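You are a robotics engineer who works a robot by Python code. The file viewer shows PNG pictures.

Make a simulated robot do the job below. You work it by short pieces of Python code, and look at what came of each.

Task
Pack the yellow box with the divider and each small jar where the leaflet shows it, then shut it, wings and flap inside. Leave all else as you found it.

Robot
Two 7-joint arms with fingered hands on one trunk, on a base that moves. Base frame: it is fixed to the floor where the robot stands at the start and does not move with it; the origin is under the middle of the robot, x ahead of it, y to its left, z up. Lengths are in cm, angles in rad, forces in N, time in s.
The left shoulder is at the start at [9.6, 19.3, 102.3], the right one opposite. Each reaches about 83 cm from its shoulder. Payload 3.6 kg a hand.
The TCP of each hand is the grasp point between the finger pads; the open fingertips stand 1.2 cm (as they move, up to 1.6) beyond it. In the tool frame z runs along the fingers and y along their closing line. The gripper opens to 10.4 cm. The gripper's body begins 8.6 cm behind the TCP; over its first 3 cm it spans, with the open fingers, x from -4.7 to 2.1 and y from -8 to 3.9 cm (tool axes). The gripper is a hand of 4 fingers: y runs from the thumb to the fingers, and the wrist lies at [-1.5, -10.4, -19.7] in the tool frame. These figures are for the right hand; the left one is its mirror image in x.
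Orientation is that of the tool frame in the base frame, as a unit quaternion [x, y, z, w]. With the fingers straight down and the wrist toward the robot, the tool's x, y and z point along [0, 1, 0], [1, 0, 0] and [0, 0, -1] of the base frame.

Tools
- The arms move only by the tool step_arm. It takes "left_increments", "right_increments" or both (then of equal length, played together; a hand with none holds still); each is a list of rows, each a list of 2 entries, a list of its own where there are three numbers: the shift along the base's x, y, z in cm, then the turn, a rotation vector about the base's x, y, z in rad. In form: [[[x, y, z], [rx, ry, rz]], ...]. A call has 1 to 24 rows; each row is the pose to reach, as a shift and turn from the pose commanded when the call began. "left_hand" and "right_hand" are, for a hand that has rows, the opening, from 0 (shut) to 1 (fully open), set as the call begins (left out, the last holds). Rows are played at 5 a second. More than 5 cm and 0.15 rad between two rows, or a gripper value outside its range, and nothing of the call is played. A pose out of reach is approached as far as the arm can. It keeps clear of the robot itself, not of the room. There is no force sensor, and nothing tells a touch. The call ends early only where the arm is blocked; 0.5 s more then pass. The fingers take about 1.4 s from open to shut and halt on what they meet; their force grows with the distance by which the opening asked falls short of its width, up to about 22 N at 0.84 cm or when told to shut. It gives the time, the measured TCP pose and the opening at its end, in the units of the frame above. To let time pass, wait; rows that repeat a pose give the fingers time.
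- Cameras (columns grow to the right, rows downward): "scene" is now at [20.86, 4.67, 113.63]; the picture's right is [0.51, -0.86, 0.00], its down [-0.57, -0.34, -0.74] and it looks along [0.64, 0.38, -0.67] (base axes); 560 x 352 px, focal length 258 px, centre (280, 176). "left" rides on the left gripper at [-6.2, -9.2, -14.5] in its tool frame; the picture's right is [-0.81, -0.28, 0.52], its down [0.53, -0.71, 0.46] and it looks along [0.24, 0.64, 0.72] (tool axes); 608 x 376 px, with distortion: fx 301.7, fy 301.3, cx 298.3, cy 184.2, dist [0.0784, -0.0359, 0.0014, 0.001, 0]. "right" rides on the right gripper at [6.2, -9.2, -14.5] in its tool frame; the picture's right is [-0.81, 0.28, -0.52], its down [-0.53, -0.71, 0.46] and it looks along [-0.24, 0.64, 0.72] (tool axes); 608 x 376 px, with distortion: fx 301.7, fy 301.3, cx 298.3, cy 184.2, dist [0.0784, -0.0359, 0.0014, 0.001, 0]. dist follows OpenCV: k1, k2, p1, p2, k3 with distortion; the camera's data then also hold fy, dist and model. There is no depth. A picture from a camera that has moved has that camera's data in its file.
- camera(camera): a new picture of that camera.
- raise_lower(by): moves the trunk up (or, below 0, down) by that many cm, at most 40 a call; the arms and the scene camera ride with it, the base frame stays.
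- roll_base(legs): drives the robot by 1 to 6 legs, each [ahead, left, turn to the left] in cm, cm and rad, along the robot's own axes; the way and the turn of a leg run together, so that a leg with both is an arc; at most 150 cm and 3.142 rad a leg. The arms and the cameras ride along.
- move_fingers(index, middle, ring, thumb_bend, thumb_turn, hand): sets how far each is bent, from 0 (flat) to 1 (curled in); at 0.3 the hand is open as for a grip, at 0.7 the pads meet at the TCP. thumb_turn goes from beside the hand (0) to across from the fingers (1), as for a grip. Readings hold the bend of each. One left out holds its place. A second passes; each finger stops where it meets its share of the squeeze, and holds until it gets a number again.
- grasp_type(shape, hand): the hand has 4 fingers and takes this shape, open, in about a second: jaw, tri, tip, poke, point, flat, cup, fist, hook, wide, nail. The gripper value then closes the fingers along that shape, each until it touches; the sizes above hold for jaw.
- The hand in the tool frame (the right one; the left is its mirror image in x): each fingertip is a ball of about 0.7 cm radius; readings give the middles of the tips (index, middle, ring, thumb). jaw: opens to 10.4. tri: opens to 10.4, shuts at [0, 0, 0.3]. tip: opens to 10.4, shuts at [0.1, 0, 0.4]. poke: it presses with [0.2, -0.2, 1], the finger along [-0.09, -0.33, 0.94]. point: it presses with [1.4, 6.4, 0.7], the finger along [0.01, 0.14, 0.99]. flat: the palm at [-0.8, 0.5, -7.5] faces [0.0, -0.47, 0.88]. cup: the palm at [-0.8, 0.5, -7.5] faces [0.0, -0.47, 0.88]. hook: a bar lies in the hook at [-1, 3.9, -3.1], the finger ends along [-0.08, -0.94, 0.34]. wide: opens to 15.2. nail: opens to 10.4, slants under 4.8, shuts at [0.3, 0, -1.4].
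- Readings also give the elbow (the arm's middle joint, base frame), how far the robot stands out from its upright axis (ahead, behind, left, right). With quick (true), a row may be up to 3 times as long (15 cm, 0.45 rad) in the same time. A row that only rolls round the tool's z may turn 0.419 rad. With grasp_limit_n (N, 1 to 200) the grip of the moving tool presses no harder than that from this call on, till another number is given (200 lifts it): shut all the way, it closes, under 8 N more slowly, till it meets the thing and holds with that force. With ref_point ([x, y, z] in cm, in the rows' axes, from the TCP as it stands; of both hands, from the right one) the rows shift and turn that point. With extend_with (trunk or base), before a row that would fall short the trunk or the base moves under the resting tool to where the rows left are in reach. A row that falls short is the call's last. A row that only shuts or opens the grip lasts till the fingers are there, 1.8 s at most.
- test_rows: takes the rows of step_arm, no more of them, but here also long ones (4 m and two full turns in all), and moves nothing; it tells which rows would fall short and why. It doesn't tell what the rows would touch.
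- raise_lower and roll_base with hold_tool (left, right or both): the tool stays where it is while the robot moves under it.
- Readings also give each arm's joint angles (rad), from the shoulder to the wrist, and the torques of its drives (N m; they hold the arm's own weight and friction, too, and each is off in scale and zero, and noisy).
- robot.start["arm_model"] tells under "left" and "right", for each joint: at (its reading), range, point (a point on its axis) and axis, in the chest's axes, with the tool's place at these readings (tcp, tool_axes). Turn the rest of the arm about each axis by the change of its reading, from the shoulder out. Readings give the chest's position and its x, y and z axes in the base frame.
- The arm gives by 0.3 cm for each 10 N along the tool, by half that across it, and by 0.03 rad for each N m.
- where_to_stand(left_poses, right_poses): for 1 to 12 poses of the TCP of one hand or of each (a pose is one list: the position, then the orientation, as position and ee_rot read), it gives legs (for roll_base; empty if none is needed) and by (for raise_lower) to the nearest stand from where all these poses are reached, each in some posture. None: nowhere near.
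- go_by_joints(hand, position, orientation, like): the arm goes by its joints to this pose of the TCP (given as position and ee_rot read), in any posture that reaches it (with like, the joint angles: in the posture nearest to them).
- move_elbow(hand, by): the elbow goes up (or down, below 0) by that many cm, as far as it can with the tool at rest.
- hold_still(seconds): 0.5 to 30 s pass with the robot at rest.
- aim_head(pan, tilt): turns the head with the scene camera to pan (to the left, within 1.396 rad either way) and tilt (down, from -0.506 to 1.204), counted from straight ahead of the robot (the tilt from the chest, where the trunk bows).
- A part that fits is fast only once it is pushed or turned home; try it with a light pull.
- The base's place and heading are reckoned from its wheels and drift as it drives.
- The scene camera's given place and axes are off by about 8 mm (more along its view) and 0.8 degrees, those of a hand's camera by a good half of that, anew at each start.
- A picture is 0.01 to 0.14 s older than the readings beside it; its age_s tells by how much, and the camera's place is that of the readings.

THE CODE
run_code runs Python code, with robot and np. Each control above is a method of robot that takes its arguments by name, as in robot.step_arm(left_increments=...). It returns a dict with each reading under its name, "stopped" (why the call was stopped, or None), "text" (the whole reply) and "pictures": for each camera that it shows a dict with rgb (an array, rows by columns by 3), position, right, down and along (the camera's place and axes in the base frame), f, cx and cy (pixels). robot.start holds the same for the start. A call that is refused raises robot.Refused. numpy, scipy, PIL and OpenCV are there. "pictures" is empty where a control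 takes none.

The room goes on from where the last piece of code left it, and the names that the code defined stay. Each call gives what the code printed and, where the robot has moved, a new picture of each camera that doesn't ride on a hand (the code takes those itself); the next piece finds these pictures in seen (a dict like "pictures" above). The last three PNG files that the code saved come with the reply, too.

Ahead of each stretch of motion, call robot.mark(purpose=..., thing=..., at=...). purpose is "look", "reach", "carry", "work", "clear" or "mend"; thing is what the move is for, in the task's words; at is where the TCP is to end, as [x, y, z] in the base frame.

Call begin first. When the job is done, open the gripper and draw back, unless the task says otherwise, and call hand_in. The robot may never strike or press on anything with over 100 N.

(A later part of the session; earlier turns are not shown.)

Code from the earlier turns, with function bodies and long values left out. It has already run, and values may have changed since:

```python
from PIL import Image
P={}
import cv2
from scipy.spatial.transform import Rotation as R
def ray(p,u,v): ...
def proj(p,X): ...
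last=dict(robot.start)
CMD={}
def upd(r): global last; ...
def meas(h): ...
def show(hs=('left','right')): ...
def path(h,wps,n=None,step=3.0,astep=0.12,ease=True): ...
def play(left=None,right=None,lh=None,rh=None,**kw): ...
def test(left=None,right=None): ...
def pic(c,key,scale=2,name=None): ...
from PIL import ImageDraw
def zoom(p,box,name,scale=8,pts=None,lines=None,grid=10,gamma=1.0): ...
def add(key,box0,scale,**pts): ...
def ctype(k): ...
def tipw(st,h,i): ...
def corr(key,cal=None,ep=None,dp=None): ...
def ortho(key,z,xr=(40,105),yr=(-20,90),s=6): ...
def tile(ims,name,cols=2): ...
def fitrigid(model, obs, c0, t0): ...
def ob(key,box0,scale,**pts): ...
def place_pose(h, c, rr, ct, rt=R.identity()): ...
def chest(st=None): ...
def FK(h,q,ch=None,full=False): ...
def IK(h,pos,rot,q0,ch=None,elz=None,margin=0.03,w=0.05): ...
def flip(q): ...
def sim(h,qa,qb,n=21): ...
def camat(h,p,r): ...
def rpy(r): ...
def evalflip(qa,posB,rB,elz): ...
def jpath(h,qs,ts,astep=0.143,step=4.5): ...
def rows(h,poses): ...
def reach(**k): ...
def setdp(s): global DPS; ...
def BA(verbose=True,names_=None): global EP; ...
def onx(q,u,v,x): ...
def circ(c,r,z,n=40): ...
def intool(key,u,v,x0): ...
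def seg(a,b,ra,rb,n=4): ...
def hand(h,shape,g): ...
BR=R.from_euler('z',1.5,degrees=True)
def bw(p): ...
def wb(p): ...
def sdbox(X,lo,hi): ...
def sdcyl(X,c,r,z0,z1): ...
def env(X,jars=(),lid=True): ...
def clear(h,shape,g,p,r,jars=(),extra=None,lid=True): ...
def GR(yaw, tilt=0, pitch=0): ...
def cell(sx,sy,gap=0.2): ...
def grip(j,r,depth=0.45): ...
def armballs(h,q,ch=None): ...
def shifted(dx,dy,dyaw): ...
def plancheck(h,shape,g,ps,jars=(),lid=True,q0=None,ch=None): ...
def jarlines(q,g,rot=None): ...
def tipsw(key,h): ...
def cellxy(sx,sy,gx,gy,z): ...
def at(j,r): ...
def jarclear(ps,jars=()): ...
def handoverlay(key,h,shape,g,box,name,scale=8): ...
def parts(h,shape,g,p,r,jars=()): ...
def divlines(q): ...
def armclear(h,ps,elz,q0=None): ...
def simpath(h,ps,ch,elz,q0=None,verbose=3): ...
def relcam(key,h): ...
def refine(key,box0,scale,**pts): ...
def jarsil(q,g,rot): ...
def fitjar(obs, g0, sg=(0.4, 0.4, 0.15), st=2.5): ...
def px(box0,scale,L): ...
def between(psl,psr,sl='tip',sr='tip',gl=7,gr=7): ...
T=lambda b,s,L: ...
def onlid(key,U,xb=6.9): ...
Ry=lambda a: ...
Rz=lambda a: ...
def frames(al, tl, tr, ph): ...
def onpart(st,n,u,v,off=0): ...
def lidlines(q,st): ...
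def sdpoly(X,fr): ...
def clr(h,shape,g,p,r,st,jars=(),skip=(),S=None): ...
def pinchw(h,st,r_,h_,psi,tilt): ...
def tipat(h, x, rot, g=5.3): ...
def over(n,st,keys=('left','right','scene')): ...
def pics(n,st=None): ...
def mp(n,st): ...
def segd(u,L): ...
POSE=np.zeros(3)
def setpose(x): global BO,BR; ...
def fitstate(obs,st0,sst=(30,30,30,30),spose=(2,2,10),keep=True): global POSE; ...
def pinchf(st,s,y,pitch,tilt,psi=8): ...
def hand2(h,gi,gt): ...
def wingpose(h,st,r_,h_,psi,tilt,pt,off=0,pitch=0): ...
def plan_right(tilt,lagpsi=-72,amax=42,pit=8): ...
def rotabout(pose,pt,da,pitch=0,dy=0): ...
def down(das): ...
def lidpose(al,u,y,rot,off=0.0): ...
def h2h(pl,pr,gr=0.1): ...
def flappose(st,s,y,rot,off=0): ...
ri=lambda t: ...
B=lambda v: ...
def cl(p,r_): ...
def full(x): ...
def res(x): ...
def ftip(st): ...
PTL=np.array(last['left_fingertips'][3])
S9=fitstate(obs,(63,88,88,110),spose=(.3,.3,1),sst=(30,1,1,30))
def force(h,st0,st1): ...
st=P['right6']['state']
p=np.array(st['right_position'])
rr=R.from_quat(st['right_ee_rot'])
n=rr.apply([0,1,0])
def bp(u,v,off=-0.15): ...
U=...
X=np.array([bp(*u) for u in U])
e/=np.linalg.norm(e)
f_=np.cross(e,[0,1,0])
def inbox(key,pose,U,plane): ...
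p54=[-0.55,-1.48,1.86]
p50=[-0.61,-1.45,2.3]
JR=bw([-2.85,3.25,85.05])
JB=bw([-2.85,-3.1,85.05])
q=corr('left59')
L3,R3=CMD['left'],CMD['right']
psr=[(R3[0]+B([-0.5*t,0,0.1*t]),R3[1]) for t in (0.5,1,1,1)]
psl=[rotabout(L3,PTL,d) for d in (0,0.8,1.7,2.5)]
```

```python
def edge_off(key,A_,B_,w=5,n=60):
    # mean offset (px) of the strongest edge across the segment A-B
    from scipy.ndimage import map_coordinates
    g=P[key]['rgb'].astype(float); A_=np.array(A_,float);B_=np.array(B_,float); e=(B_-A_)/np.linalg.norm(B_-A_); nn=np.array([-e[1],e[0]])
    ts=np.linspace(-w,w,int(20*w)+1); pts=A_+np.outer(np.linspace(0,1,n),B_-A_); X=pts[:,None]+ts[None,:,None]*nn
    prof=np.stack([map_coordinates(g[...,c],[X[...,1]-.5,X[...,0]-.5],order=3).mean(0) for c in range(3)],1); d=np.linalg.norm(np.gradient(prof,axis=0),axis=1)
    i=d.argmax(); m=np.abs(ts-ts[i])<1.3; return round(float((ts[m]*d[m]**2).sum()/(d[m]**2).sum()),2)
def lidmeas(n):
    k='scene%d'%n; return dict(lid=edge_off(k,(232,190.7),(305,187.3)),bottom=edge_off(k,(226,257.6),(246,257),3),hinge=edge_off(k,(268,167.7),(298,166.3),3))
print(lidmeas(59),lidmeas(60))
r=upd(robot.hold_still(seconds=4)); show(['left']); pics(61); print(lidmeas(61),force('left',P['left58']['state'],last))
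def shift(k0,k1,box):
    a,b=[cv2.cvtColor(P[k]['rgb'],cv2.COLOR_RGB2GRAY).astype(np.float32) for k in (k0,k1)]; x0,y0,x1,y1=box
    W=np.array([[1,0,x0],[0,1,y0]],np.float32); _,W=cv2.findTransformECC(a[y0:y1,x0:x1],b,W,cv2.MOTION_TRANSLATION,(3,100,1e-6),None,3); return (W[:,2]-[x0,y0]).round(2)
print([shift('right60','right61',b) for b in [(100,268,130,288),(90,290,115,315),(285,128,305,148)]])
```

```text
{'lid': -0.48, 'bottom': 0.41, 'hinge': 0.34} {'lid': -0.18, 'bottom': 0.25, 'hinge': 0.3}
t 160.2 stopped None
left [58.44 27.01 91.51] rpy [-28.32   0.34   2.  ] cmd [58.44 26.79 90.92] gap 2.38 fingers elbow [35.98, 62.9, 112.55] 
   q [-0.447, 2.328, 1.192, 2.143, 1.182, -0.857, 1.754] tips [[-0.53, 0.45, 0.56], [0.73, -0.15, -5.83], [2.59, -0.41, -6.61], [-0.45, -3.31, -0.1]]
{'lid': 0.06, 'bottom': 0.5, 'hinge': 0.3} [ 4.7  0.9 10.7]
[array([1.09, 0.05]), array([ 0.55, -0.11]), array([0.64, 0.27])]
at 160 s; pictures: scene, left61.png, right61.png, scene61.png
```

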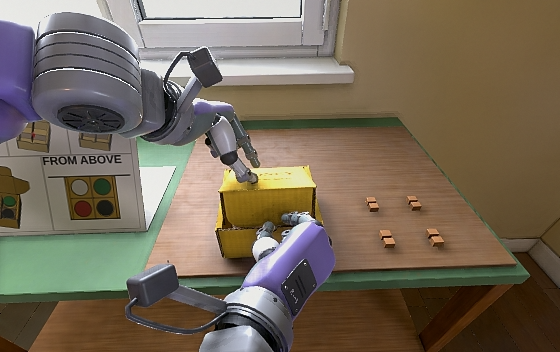

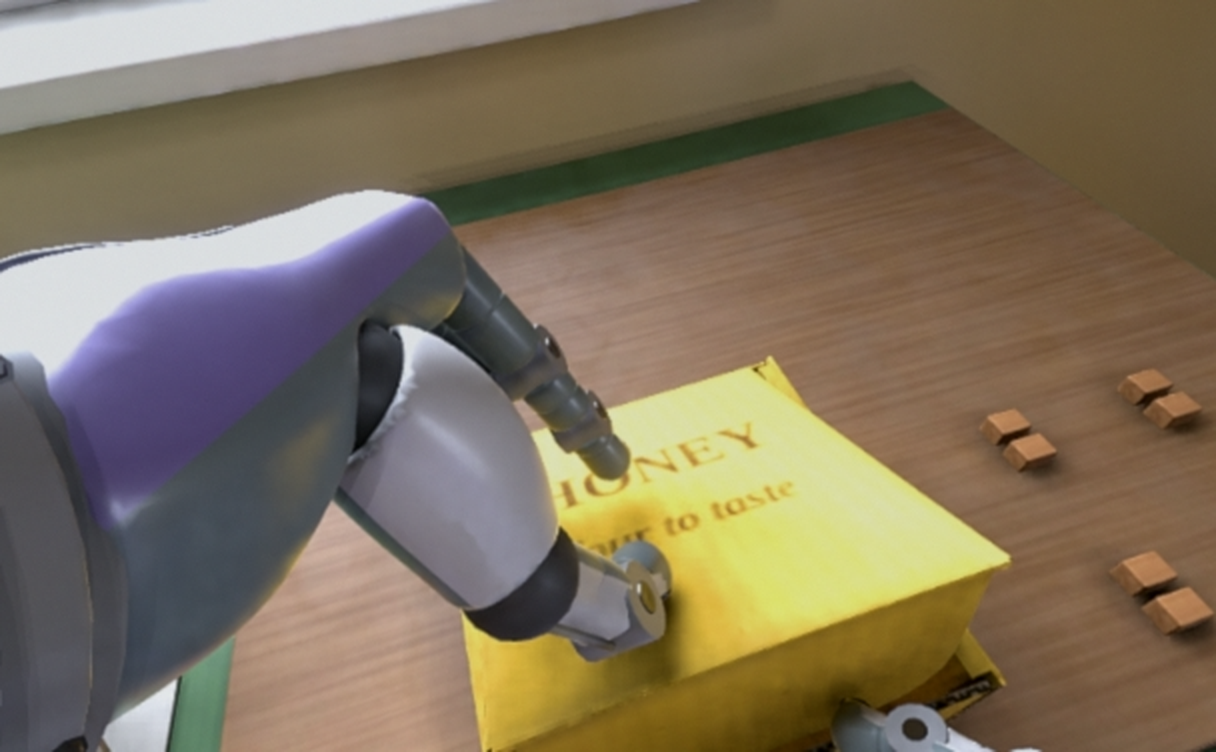

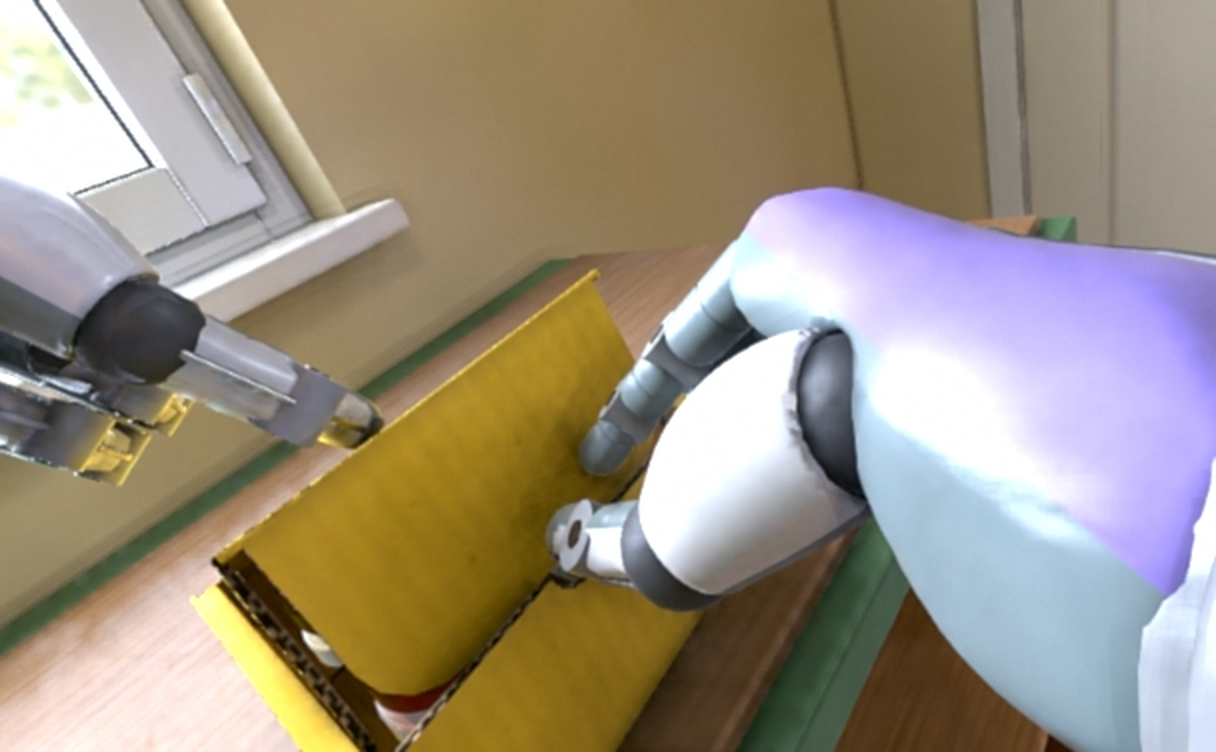

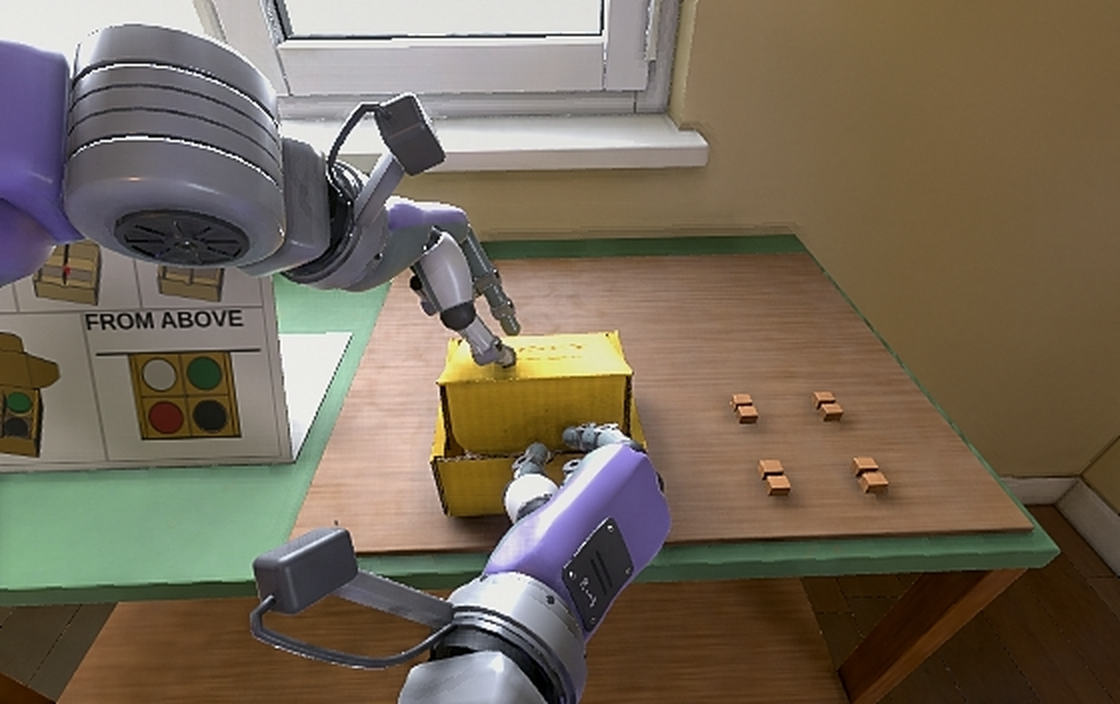

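```python
from scipy.ndimage import map_coordinates
def yprof(key,pose,z,xr,yr,n=40):
    setpose(pose); q=corr(key); ys=np.arange(yr[0],yr[1],0.01); xs=np.linspace(*xr,n)
    G=np.array([[x,y,z] for x in xs for y in ys]); U=proj(q,bw(G)); setpose(POSE)
    g=P[key]['rgb'].astype(float); v=np.stack([map_coordinates(g[...,c],[U[:,1]-.5,U[:,0]-.5],order=3,mode='nearest') for c in range(3)],1).reshape(n,len(ys),3).mean(0)
    return ys,v
def wedge(key,pose,s,xr):
    ys,v=yprof(key,pose,86.08,xr,(s*6.85-0.45,s*6.85+0.45)); d=np.gradient(v[:,:2].mean(1))*s; i=d.argmax(); m=(np.abs(ys-ys[i])<0.15)&(d>0.3*d[i]); return (ys[m]*d[m]).sum()/d[m].sum()
def ridge(key,pose,xr):
    ys,v=yprof(key,pose,83.7,xr,(-0.42,0.42)); b=v[:,2]; i=b.argmax(); base=max(b[:i+1].min(),b[i:].min()); w=np.clip(b-(base+b[i])/2,0,None); w[np.abs(ys-ys[i])>0.3]=0; return (ys*w).sum()/w.sum()
PZ={35:[0,0,0],38:[0,0,0],39:[0,0,0],42:[0,0,0],43:[-0.92,-1.31,3.32],44:[-0.92,-1.31,3.32],45:[-0.92,-1.31,3.32],46:[-0.86,-1.3,3.12],49:[-0.61,-1.45,2.3],50:p50,51:p50,52:p50,53:[-0.58,-1.45,1.55],54:p54}
for k in ['scene35','scene42','scene43','scene44','scene50','scene51','scene52','left49','left50','left51','left52','left53','left54']:
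    pz=PZ[int(k[-2:])]; xr=(-4.5,-2.3) if k.startswith('left') and k!='left54' else ((-5.5,-3.5) if k=='left54' else (-4,1.5))
    if k=='left54': wl=wedge(k,pz,1,(-1,1.5))
    else: wl=wedge(k,pz,1,xr)
    wr=wedge(k,pz,-1,(-3,1)); a,b=ridge(k,pz,(-1.6,-0.2)),ridge(k,pz,(0.8,2.2))
    print(k,'walls %.2f %.2f width %.2f'%(wl,wr,wl-wr),'strip2 front %.2f back %.2f'%(a-(wl+wr)/2,b-(wl+wr)/2), 'far %.2f %.2f'%(ridge(k,pz,(-4,-3))-(wl+wr)/2,ridge(k,pz,(4.5,6))-(wl+wr)/2))
```

```text
scene35 walls 6.82 -6.81 width 13.64 strip2 front -0.01 back 0.00 far -0.04 0.03
code146:10: RuntimeWarning: invalid value encountered in scalar divide
  ys,v=yprof(key,pose,83.7,xr,(-0.42,0.42)); b=v[:,2]; i=b.argmax(); base=max(b[:i+1].min(),b[i:].min()); w=np.clip(b-(base+b[i])/2,0,None); w[np.abs(ys-ys[i])>0.3]=0; return (ys*w).sum()/w.sum()
scene42 walls 6.81 -6.84 width 13.64 strip2 front -0.03 back -0.02 far nan 0.02
scene43 walls 6.87 -6.86 width 13.73 strip2 front 0.03 back nan far -0.39 0.04
scene44 walls 6.80 -6.91 width 13.71 strip2 front 0.03 back 0.08 far -0.36 0.02
scene50 walls 6.84 -6.87 width 13.71 strip2 front 0.03 back 0.03 far -0.37 0.04
scene51 walls 6.82 -6.85 width 13.67 strip2 front 0.03 back 0.04 far -0.38 0.06
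scene52 walls 6.80 -6.88 width 13.68 strip2 front 0.03 back 0.00 far -0.34 -0.02
left49 walls 6.86 -6.97 width 13.84 strip2 front -0.00 back -0.22 far -0.30 -0.03
left50 walls 6.90 -6.90 width 13.80 strip2 front -0.01 back -0.24 far -0.33 -0.00
left51 walls 6.87 -7.02 width 13.89 strip2 front -0.00 back -0.22 far -0.29 0.00
left52 walls 6.73 -7.13 width 13.86 strip2 front -0.02 back nan far nan nan
left53 walls 6.88 -6.90 width 13.77 strip2 front -0.01 back -0.23 far -0.32 0.09
left54 walls 6.91 -6.82 width 13.73 strip2 front -0.00 back -0.26 far -0.30 -0.01
at 160 s; pictures: none, as the robot has not moved
```

```python
ims=[Image.fromarray(P[k]['rgb']) for k in ('right11','right12','right13','right14','right15','right16','right17','right18','right19')]
im=Image.new('RGB',(608*3,376*3))
for i,x in enumerate(ims): im.paste(x,(608*(i%3),376*(i//3)))
im.save('a.png')
zoom(P['left47'],(0,0,230,130),'b.png',6,grid=0)
zoom(P['left43'],(30,0,280,130),'c.png',6,grid=0)
```

```text
at 160 s; pictures: a.png, b.png, c.png
```

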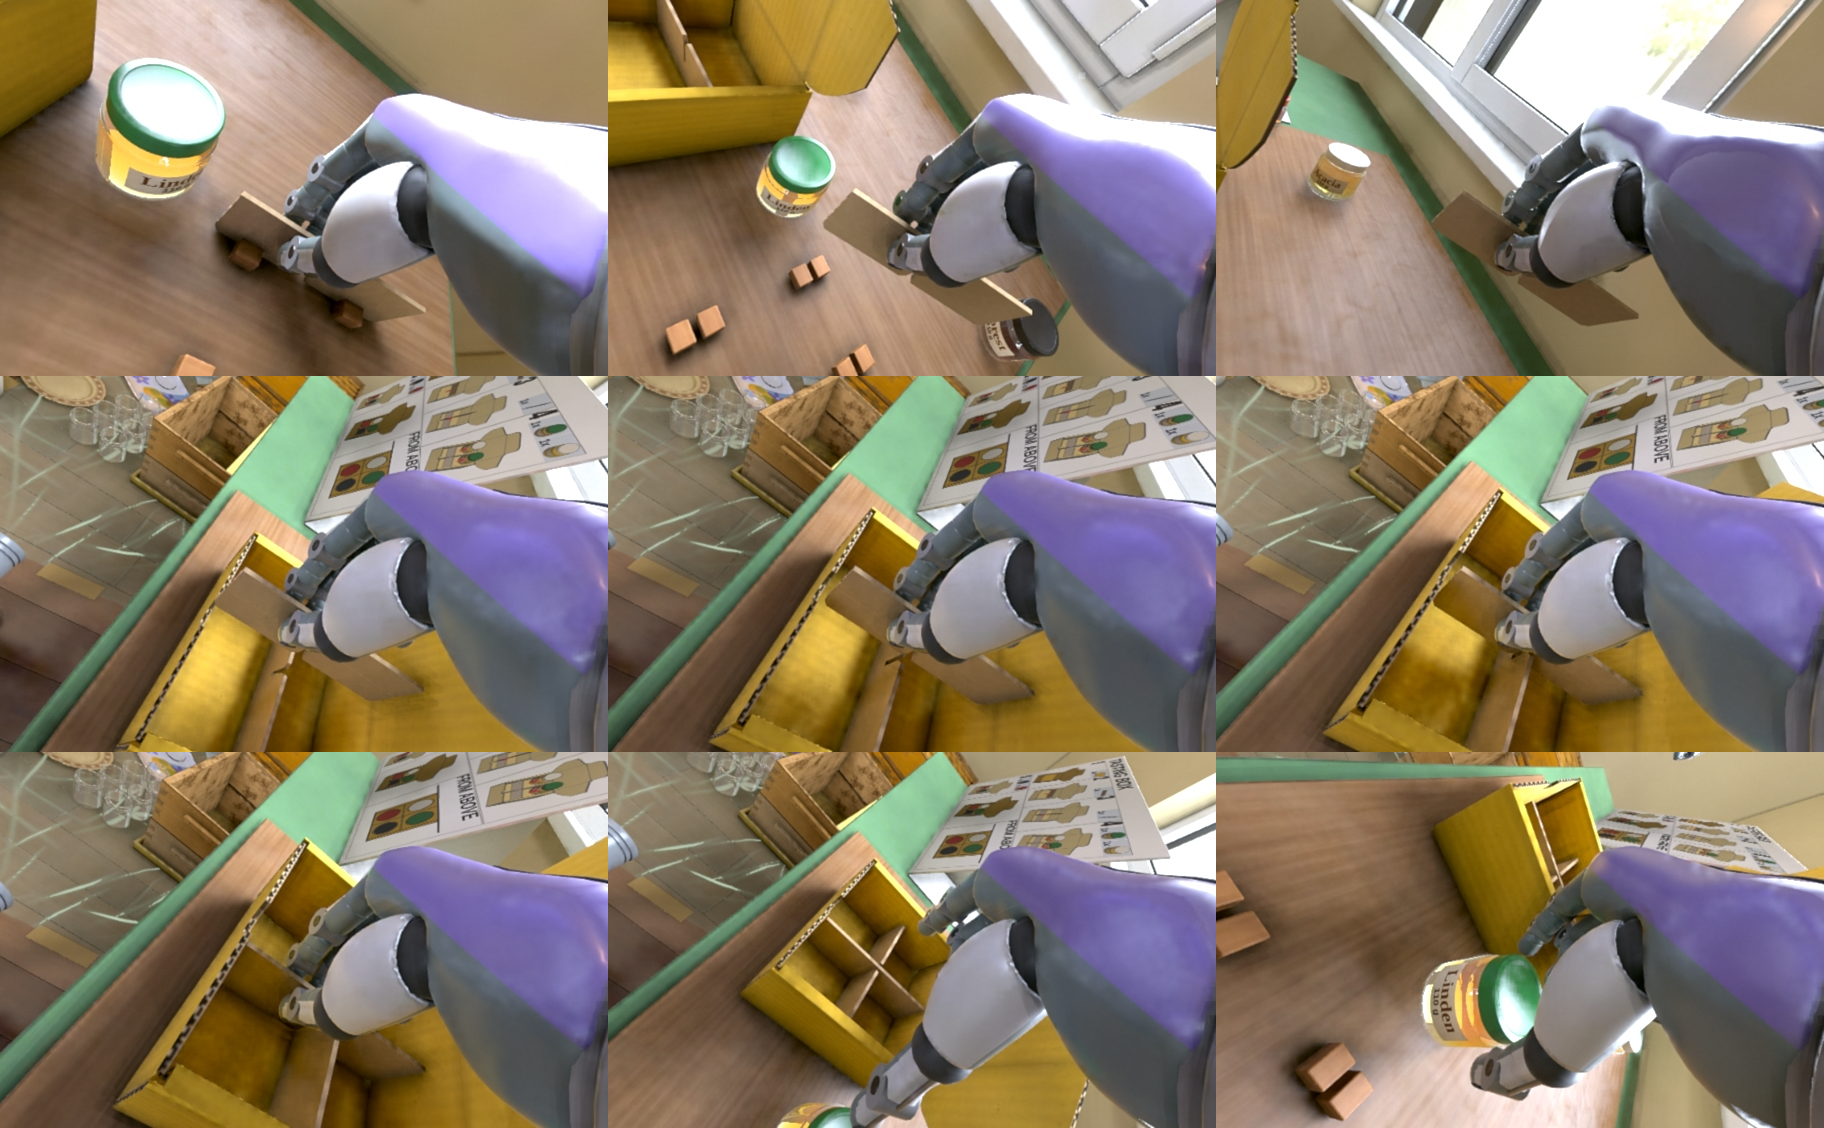

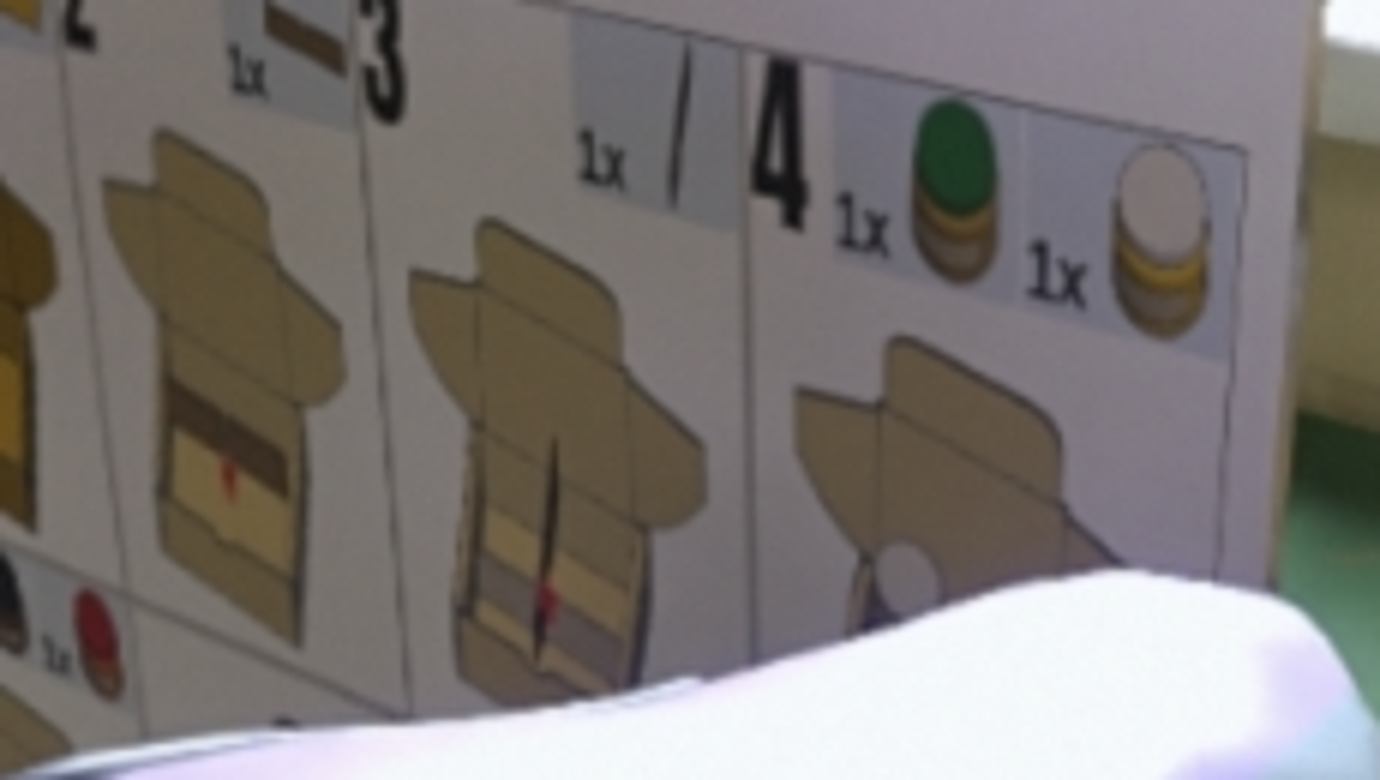

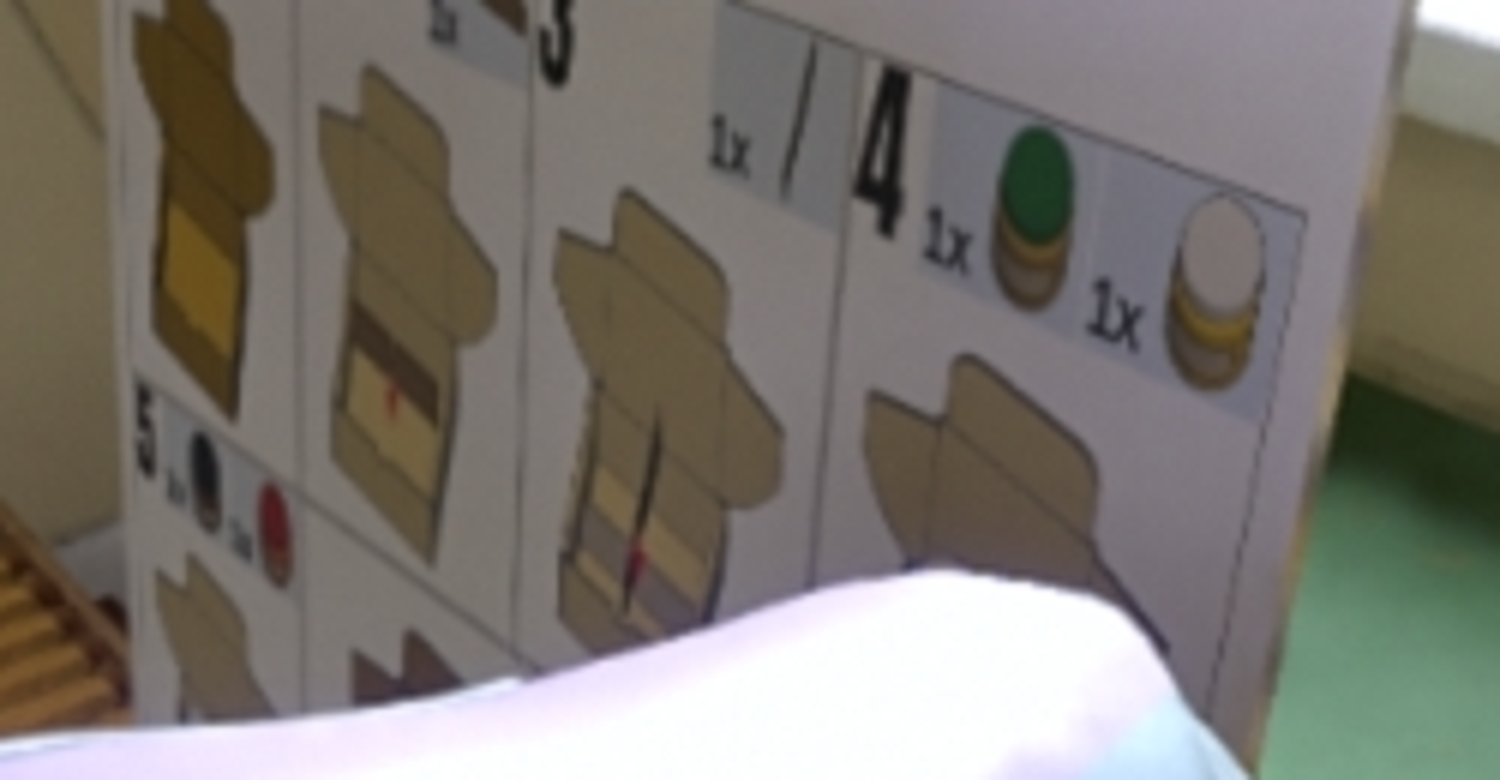

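```python
def ortho_plane(key,pose,org,ua,va,ur,vr,res=0.01,gamma=0.6,marks=()):
    setpose(pose); q=corr(key); us=np.arange(*ur,res); vs=np.arange(*vr,res)[::-1]
    G=np.array(org)+us[None,:,None]*np.array(ua)+vs[:,None,None]*np.array(va); U=proj(q,bw(G.reshape(-1,3))); setpose(POSE)
    g=P[key]['rgb'].astype(float); a=np.stack([map_coordinates(g[...,c],[U[:,1]-.5,U[:,0]-.5],order=3,mode='nearest') for c in range(3)],1).reshape(len(vs),len(us),3)
    im=Image.fromarray((255*(np.clip(a,0,255)/255)**gamma).astype(np.uint8)); d=ImageDraw.Draw(im)
    for u in marks: x=(u-ur[0])/res; d.line([x,0,x,12],fill=(255,0,255)); d.line([x,im.height-12,x,im.height],fill=(255,0,255))
    d.text((2,14),key,fill=(0,0,255)); return im
def stack(ims,name,cols=1):
    w=max(i.width for i in ims);h=max(i.height for i in ims); im=Image.new('RGB',(w*cols,h*-(-len(ims)//cols)))
    for k,i in enumerate(ims): im.paste(i,(w*(k%cols),h*(k//cols)))
    im.save(name)
# front face of strip 1, seen square on (u = -y so that left is left)
ks=['scene19','scene22','scene27','scene35','left38','left39','right18']
stack([ortho_plane(k,[0,0,0],[0.16,0,0],[0,-1,0],[0,0,1],(-7.6,7.6),(82.0,84.6),0.012,marks=(-6.85,-6.55,-6.2,0,6.2,6.55,6.85)) for k in ks],'a.png')
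stack([ortho_plane(k,[0,0,0],[0.16,0,0],[0,-1,0],[0,0,1],(-7.6,7.6),(78.8,84.6),0.012,marks=(-6.85,-6.55,-6.2,0,6.2,6.55,6.85)) for k in ['right9','right12','left38']],'b.png')
# flap edge thickness
setpose([-0.92,-1.31,3.32]); o,a,b,c,_=frames(5,15,0,0.5)['flap']; O=wb(o+a*6.17); A_=BR.inv().apply(b); C_=BR.inv().apply(c); setpose(POSE)
stack([ortho_plane(k,[-0.92,-1.31,3.32],O,-A_,C_,(-5,1),(-0.6,0.6),0.005,gamma=1) for k in ('left43','right43')],'c.png')
```

```text
at 160 s; pictures: a.png, b.png, c.png
```

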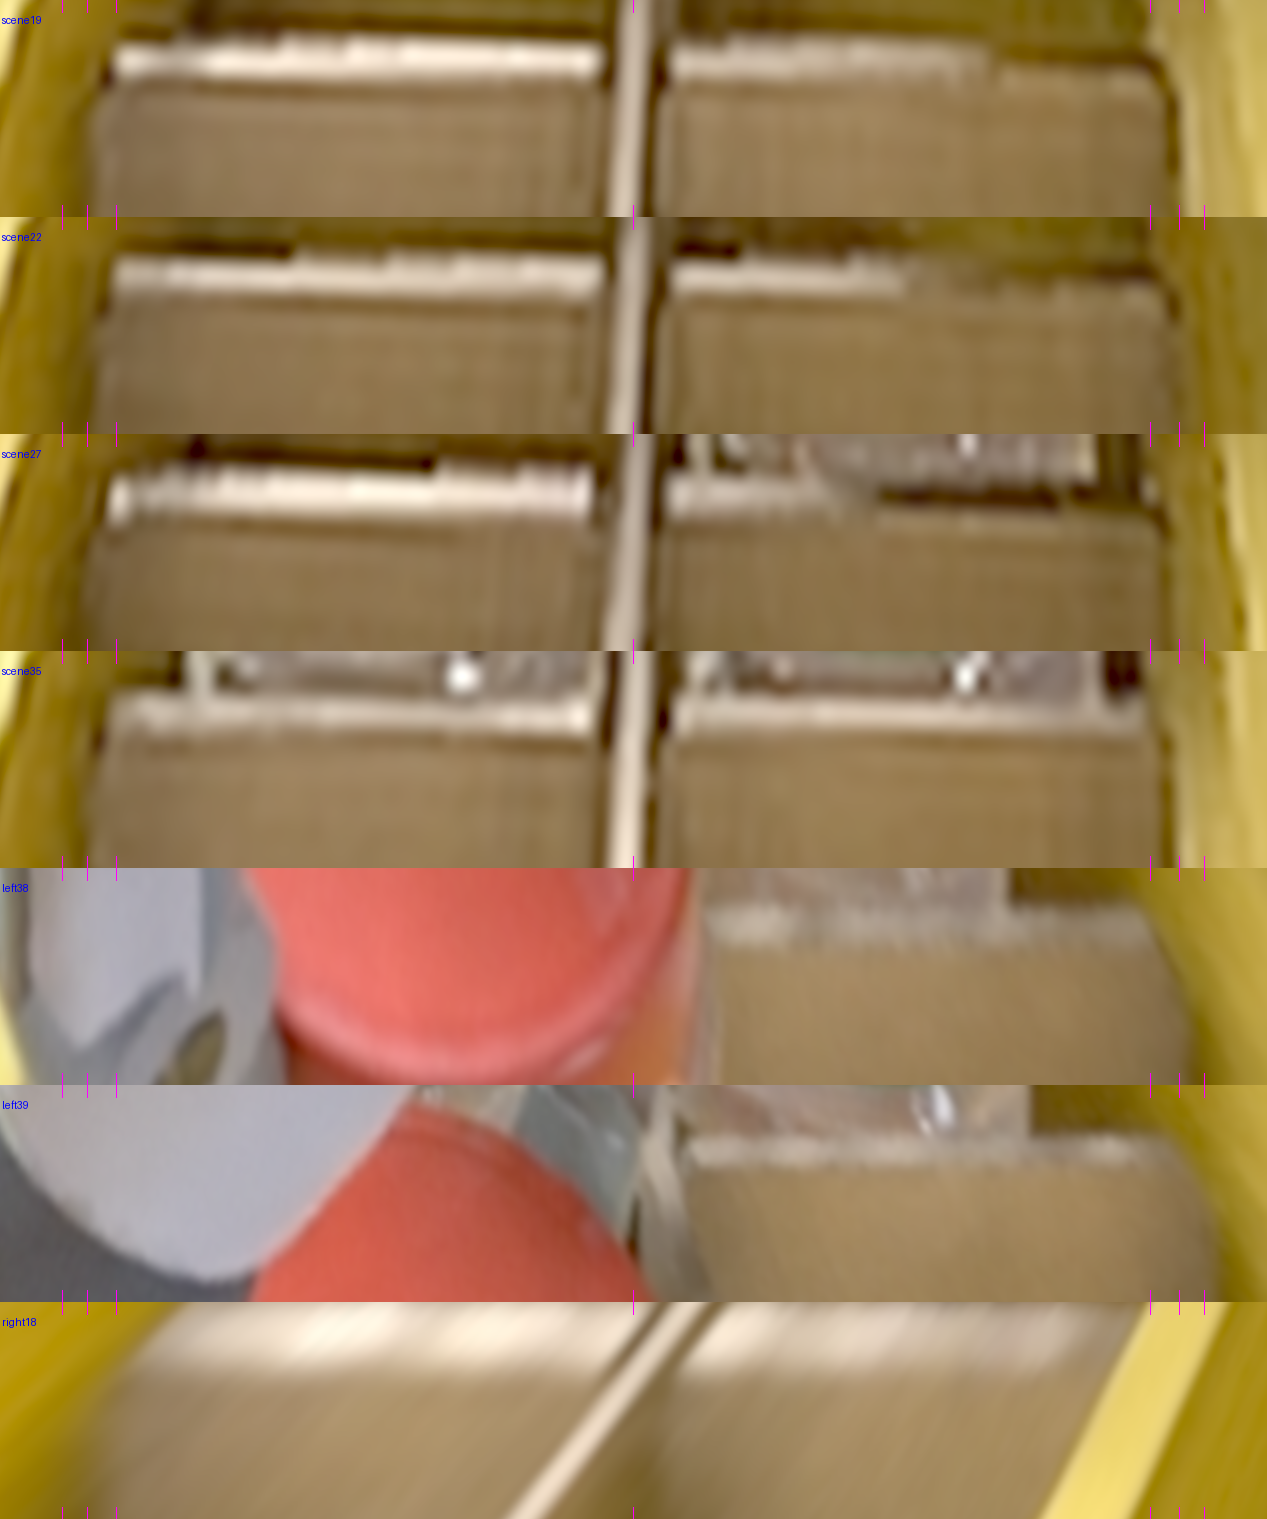

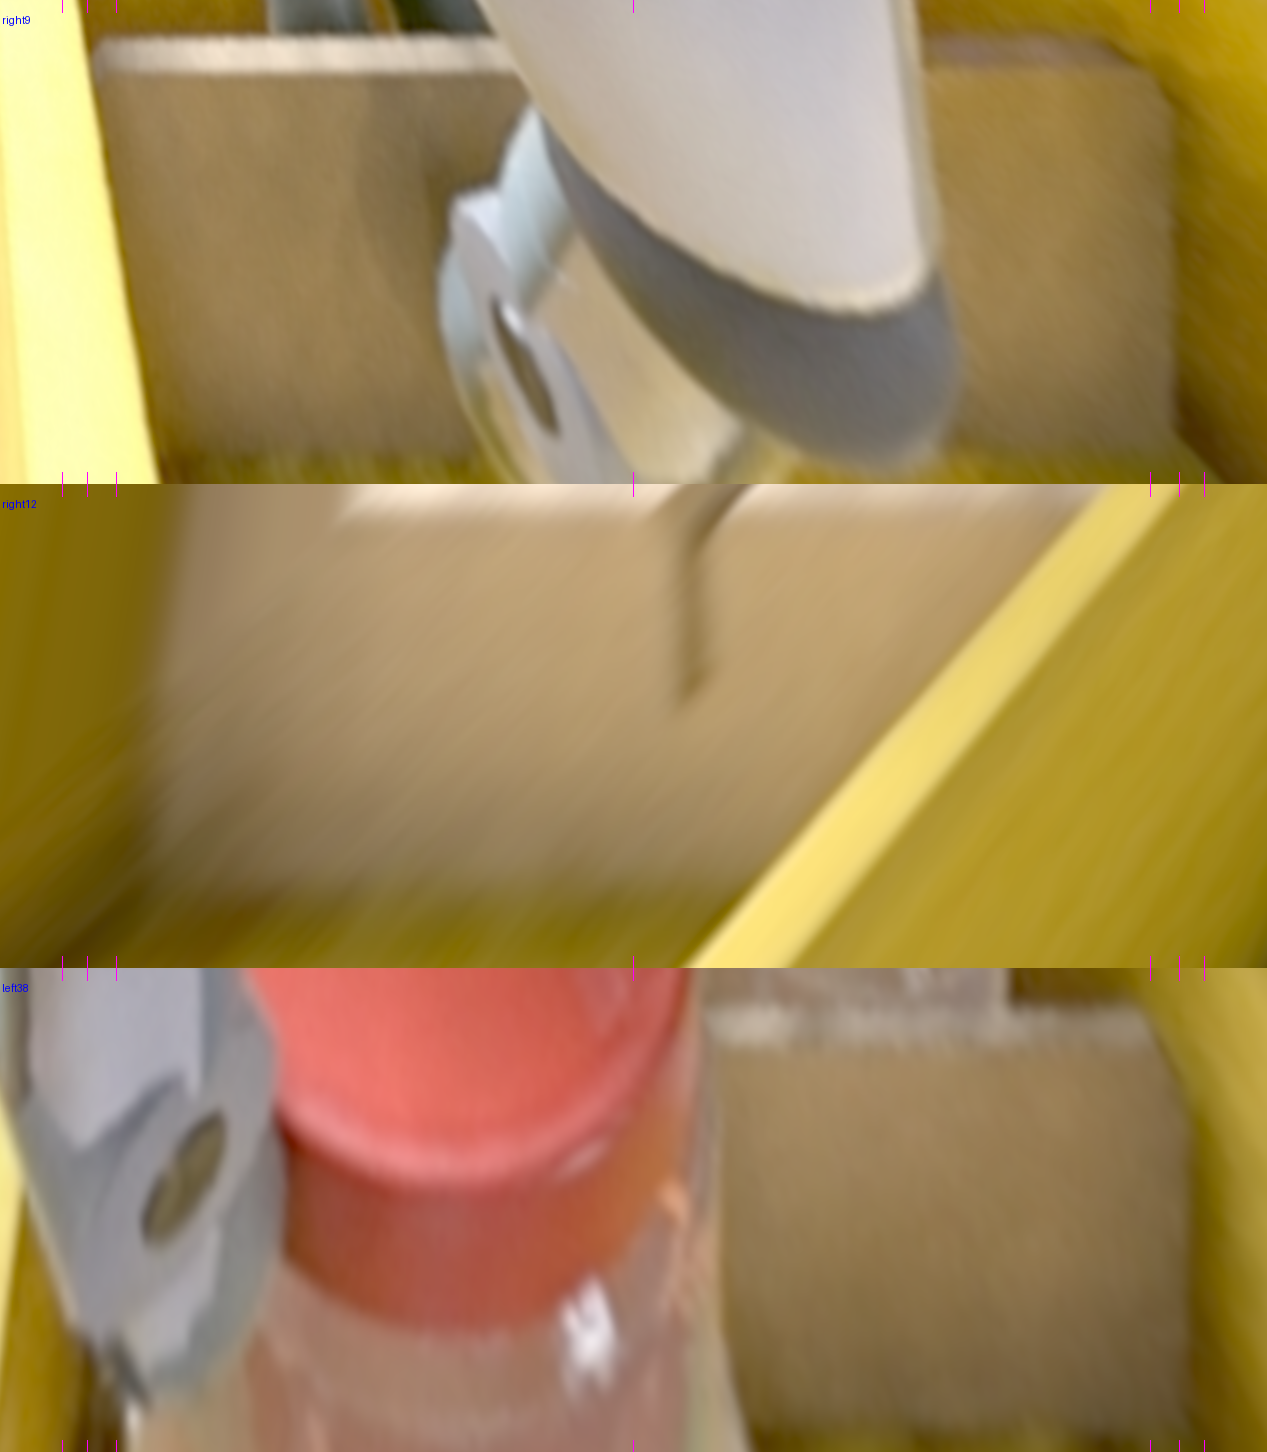

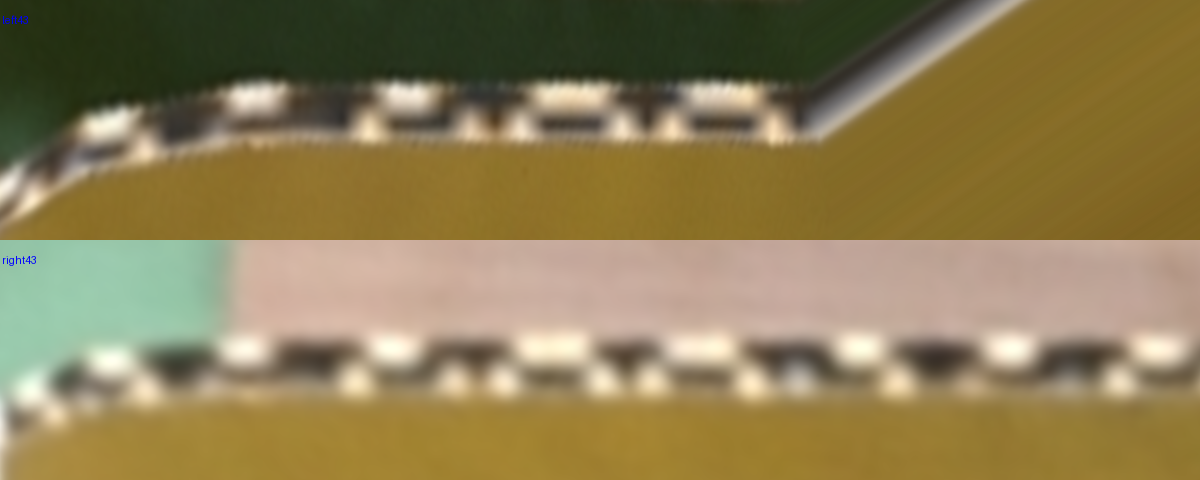

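```python
obs=[('scene61',(0,0),2,dict(wLfo=(431,459),fbl=(446.5,515.5),wLbo=(450,338),wRbo=(617,331),lidTL=(437.5,383),lidTR=(633.5,373.5))),
('right61',(0,0),2,dict(lidTL=(212,563),lidTR=(597,271),wLbo=(191,600),flapT=[(470,655),(410,696)])),
('left61',(0,0),2,dict(lidTR=(1010,560),wRbo=(771,357),wRfo=(1005,684),crF=[(700,672),(900,598)]))]
S10=fitstate(obs,(64.5,88,88,104),spose=(.3,.3,1),sst=(30,1,1,30)); print(ftip(S10))
def wingortho(key,n,s,al):
    a=wb(onpart((al,90,90,90),n,0,12.7)); b=wb(onpart((al,90,90,90),n,5.9,10.6)); a[1]=b[1]=0; e=(a-b)/np.linalg.norm(a-b)
    i1=ortho_plane(key,POSE,b,[0,-1,0],e,(-s*6.8-1.3,-s*6.8+1.3),(-0.6,7.4),0.008,marks=[-s*v for v in (6.25,6.55,6.85)])
    i2=ortho_plane(key,POSE,[0,0,86.08],[0,-1,0],[1,0,0],(-s*6.8-1.3,-s*6.8+1.3),(-7.3,0.7),0.008,marks=[-s*v for v in (6.25,6.55,6.85)])
    for im in (i1,i2):
        d=ImageDraw.Draw(im)
        for y in range(100,1000,100):
            for v in (6.25,6.55,6.85): x=(-s*v+s*6.8+1.3)/0.008; d.line([x,y-4,x,y+4],fill=(255,0,255))
    return [i1,i2]
stack(wingortho('right61','wL',1,S10[0])+wingortho('right59','wL',1,64.2),'a.png',4)
stack(wingortho('scene61','wL',1,S10[0])+wingortho('scene61','wR',-1,S10[0]),'b.png',4)
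```

```text
pose [-0.6  -1.4   1.73] state [ 64.4  88.   88.  104.8]
{}
[-6.56 -0.   85.85]
at 160 s; pictures: a.png, b.png
```

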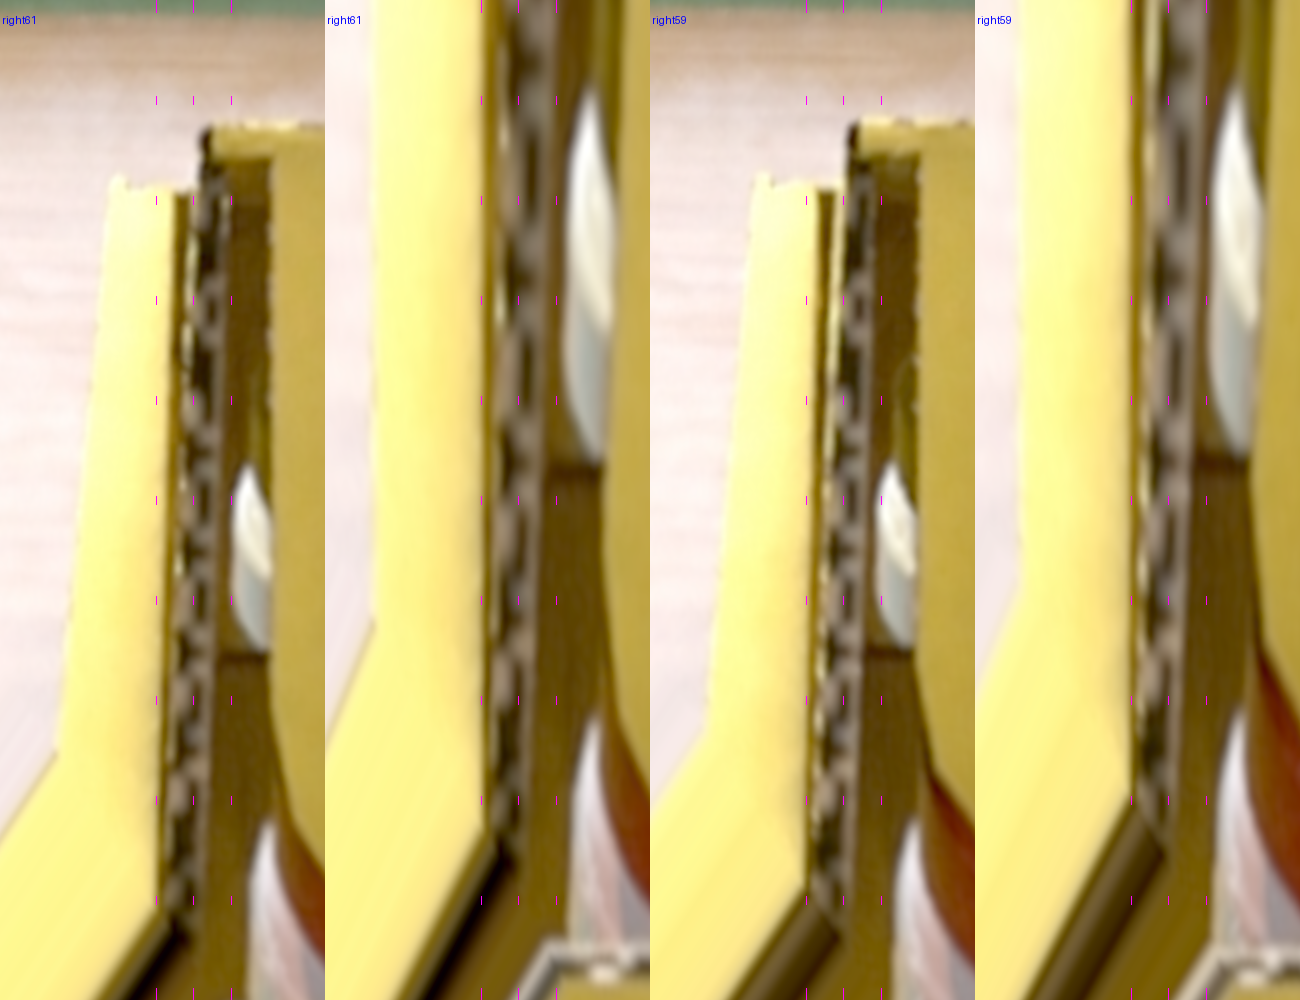

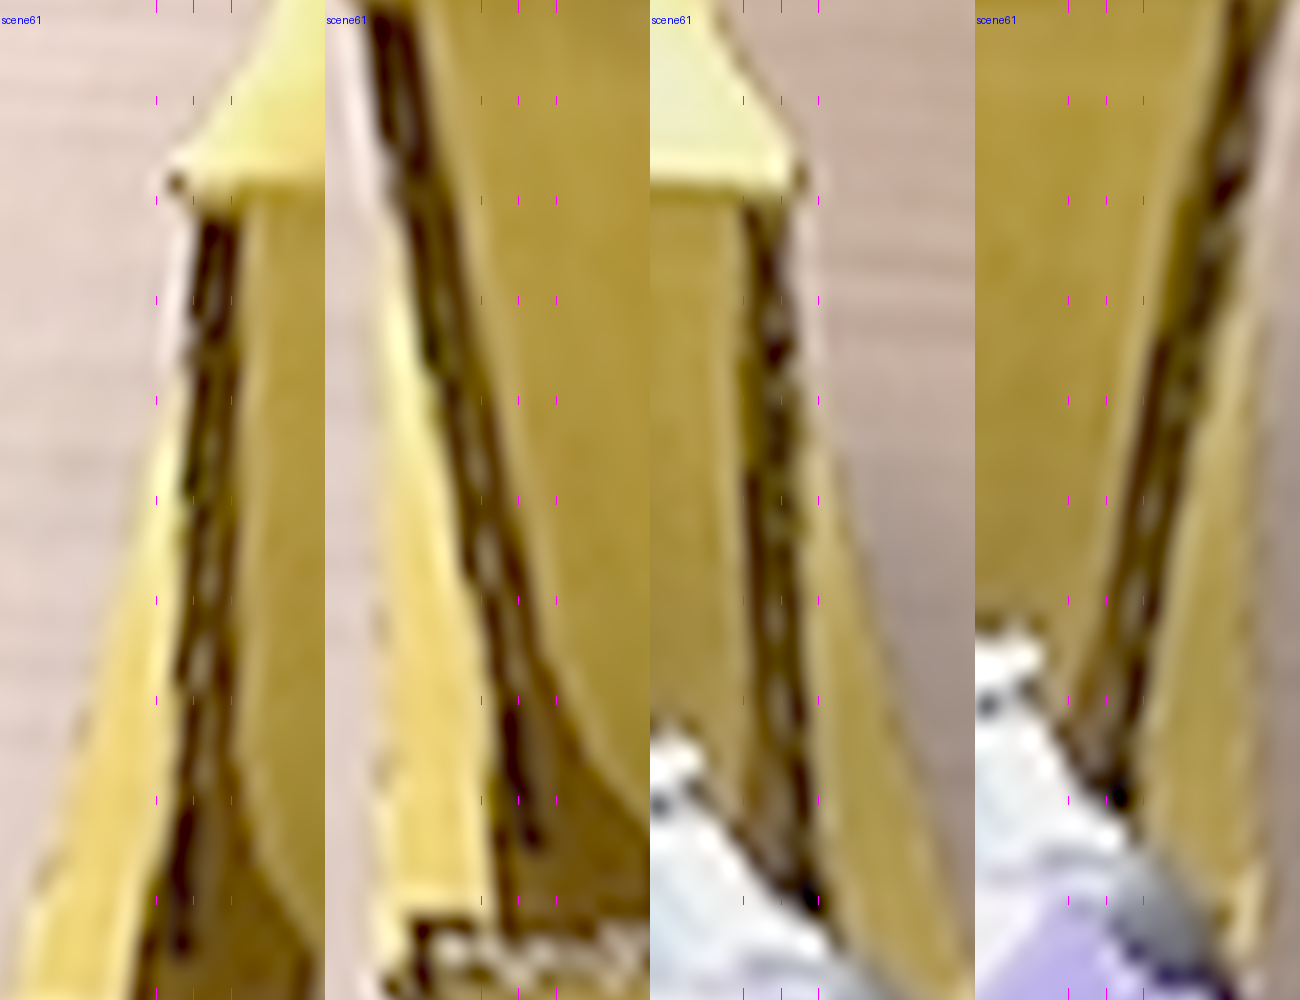

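```python
ks=['scene5','scene10','scene19','right6','right9','right2','right18','left38']
ims=[]
for k in ks:
    im=ortho_plane(k,[0,0,0],[0,0,79.2],[0,-1,0],[1,0,0],(-8,8),(-7.5,7.5),0.035,marks=(-6.85,6.85)); d=ImageDraw.Draw(im)
    for y in range(20,430,40):
        for v in (-6.85,6.85): x=(v+8)/0.035; d.line([x,y-3,x,y+3],fill=(255,0,255))
    ims.append(im)
stack(ims,'a.png',4)
zoom(P['right6'],(90,140,400,376),'b.png',4,grid=0,gamma=0.6)
zoom(P['right9'],(90,60,480,376),'c.png',3,grid=0,gamma=0.6)
```

```text
at 160 s; pictures: a.png, b.png, c.png
```

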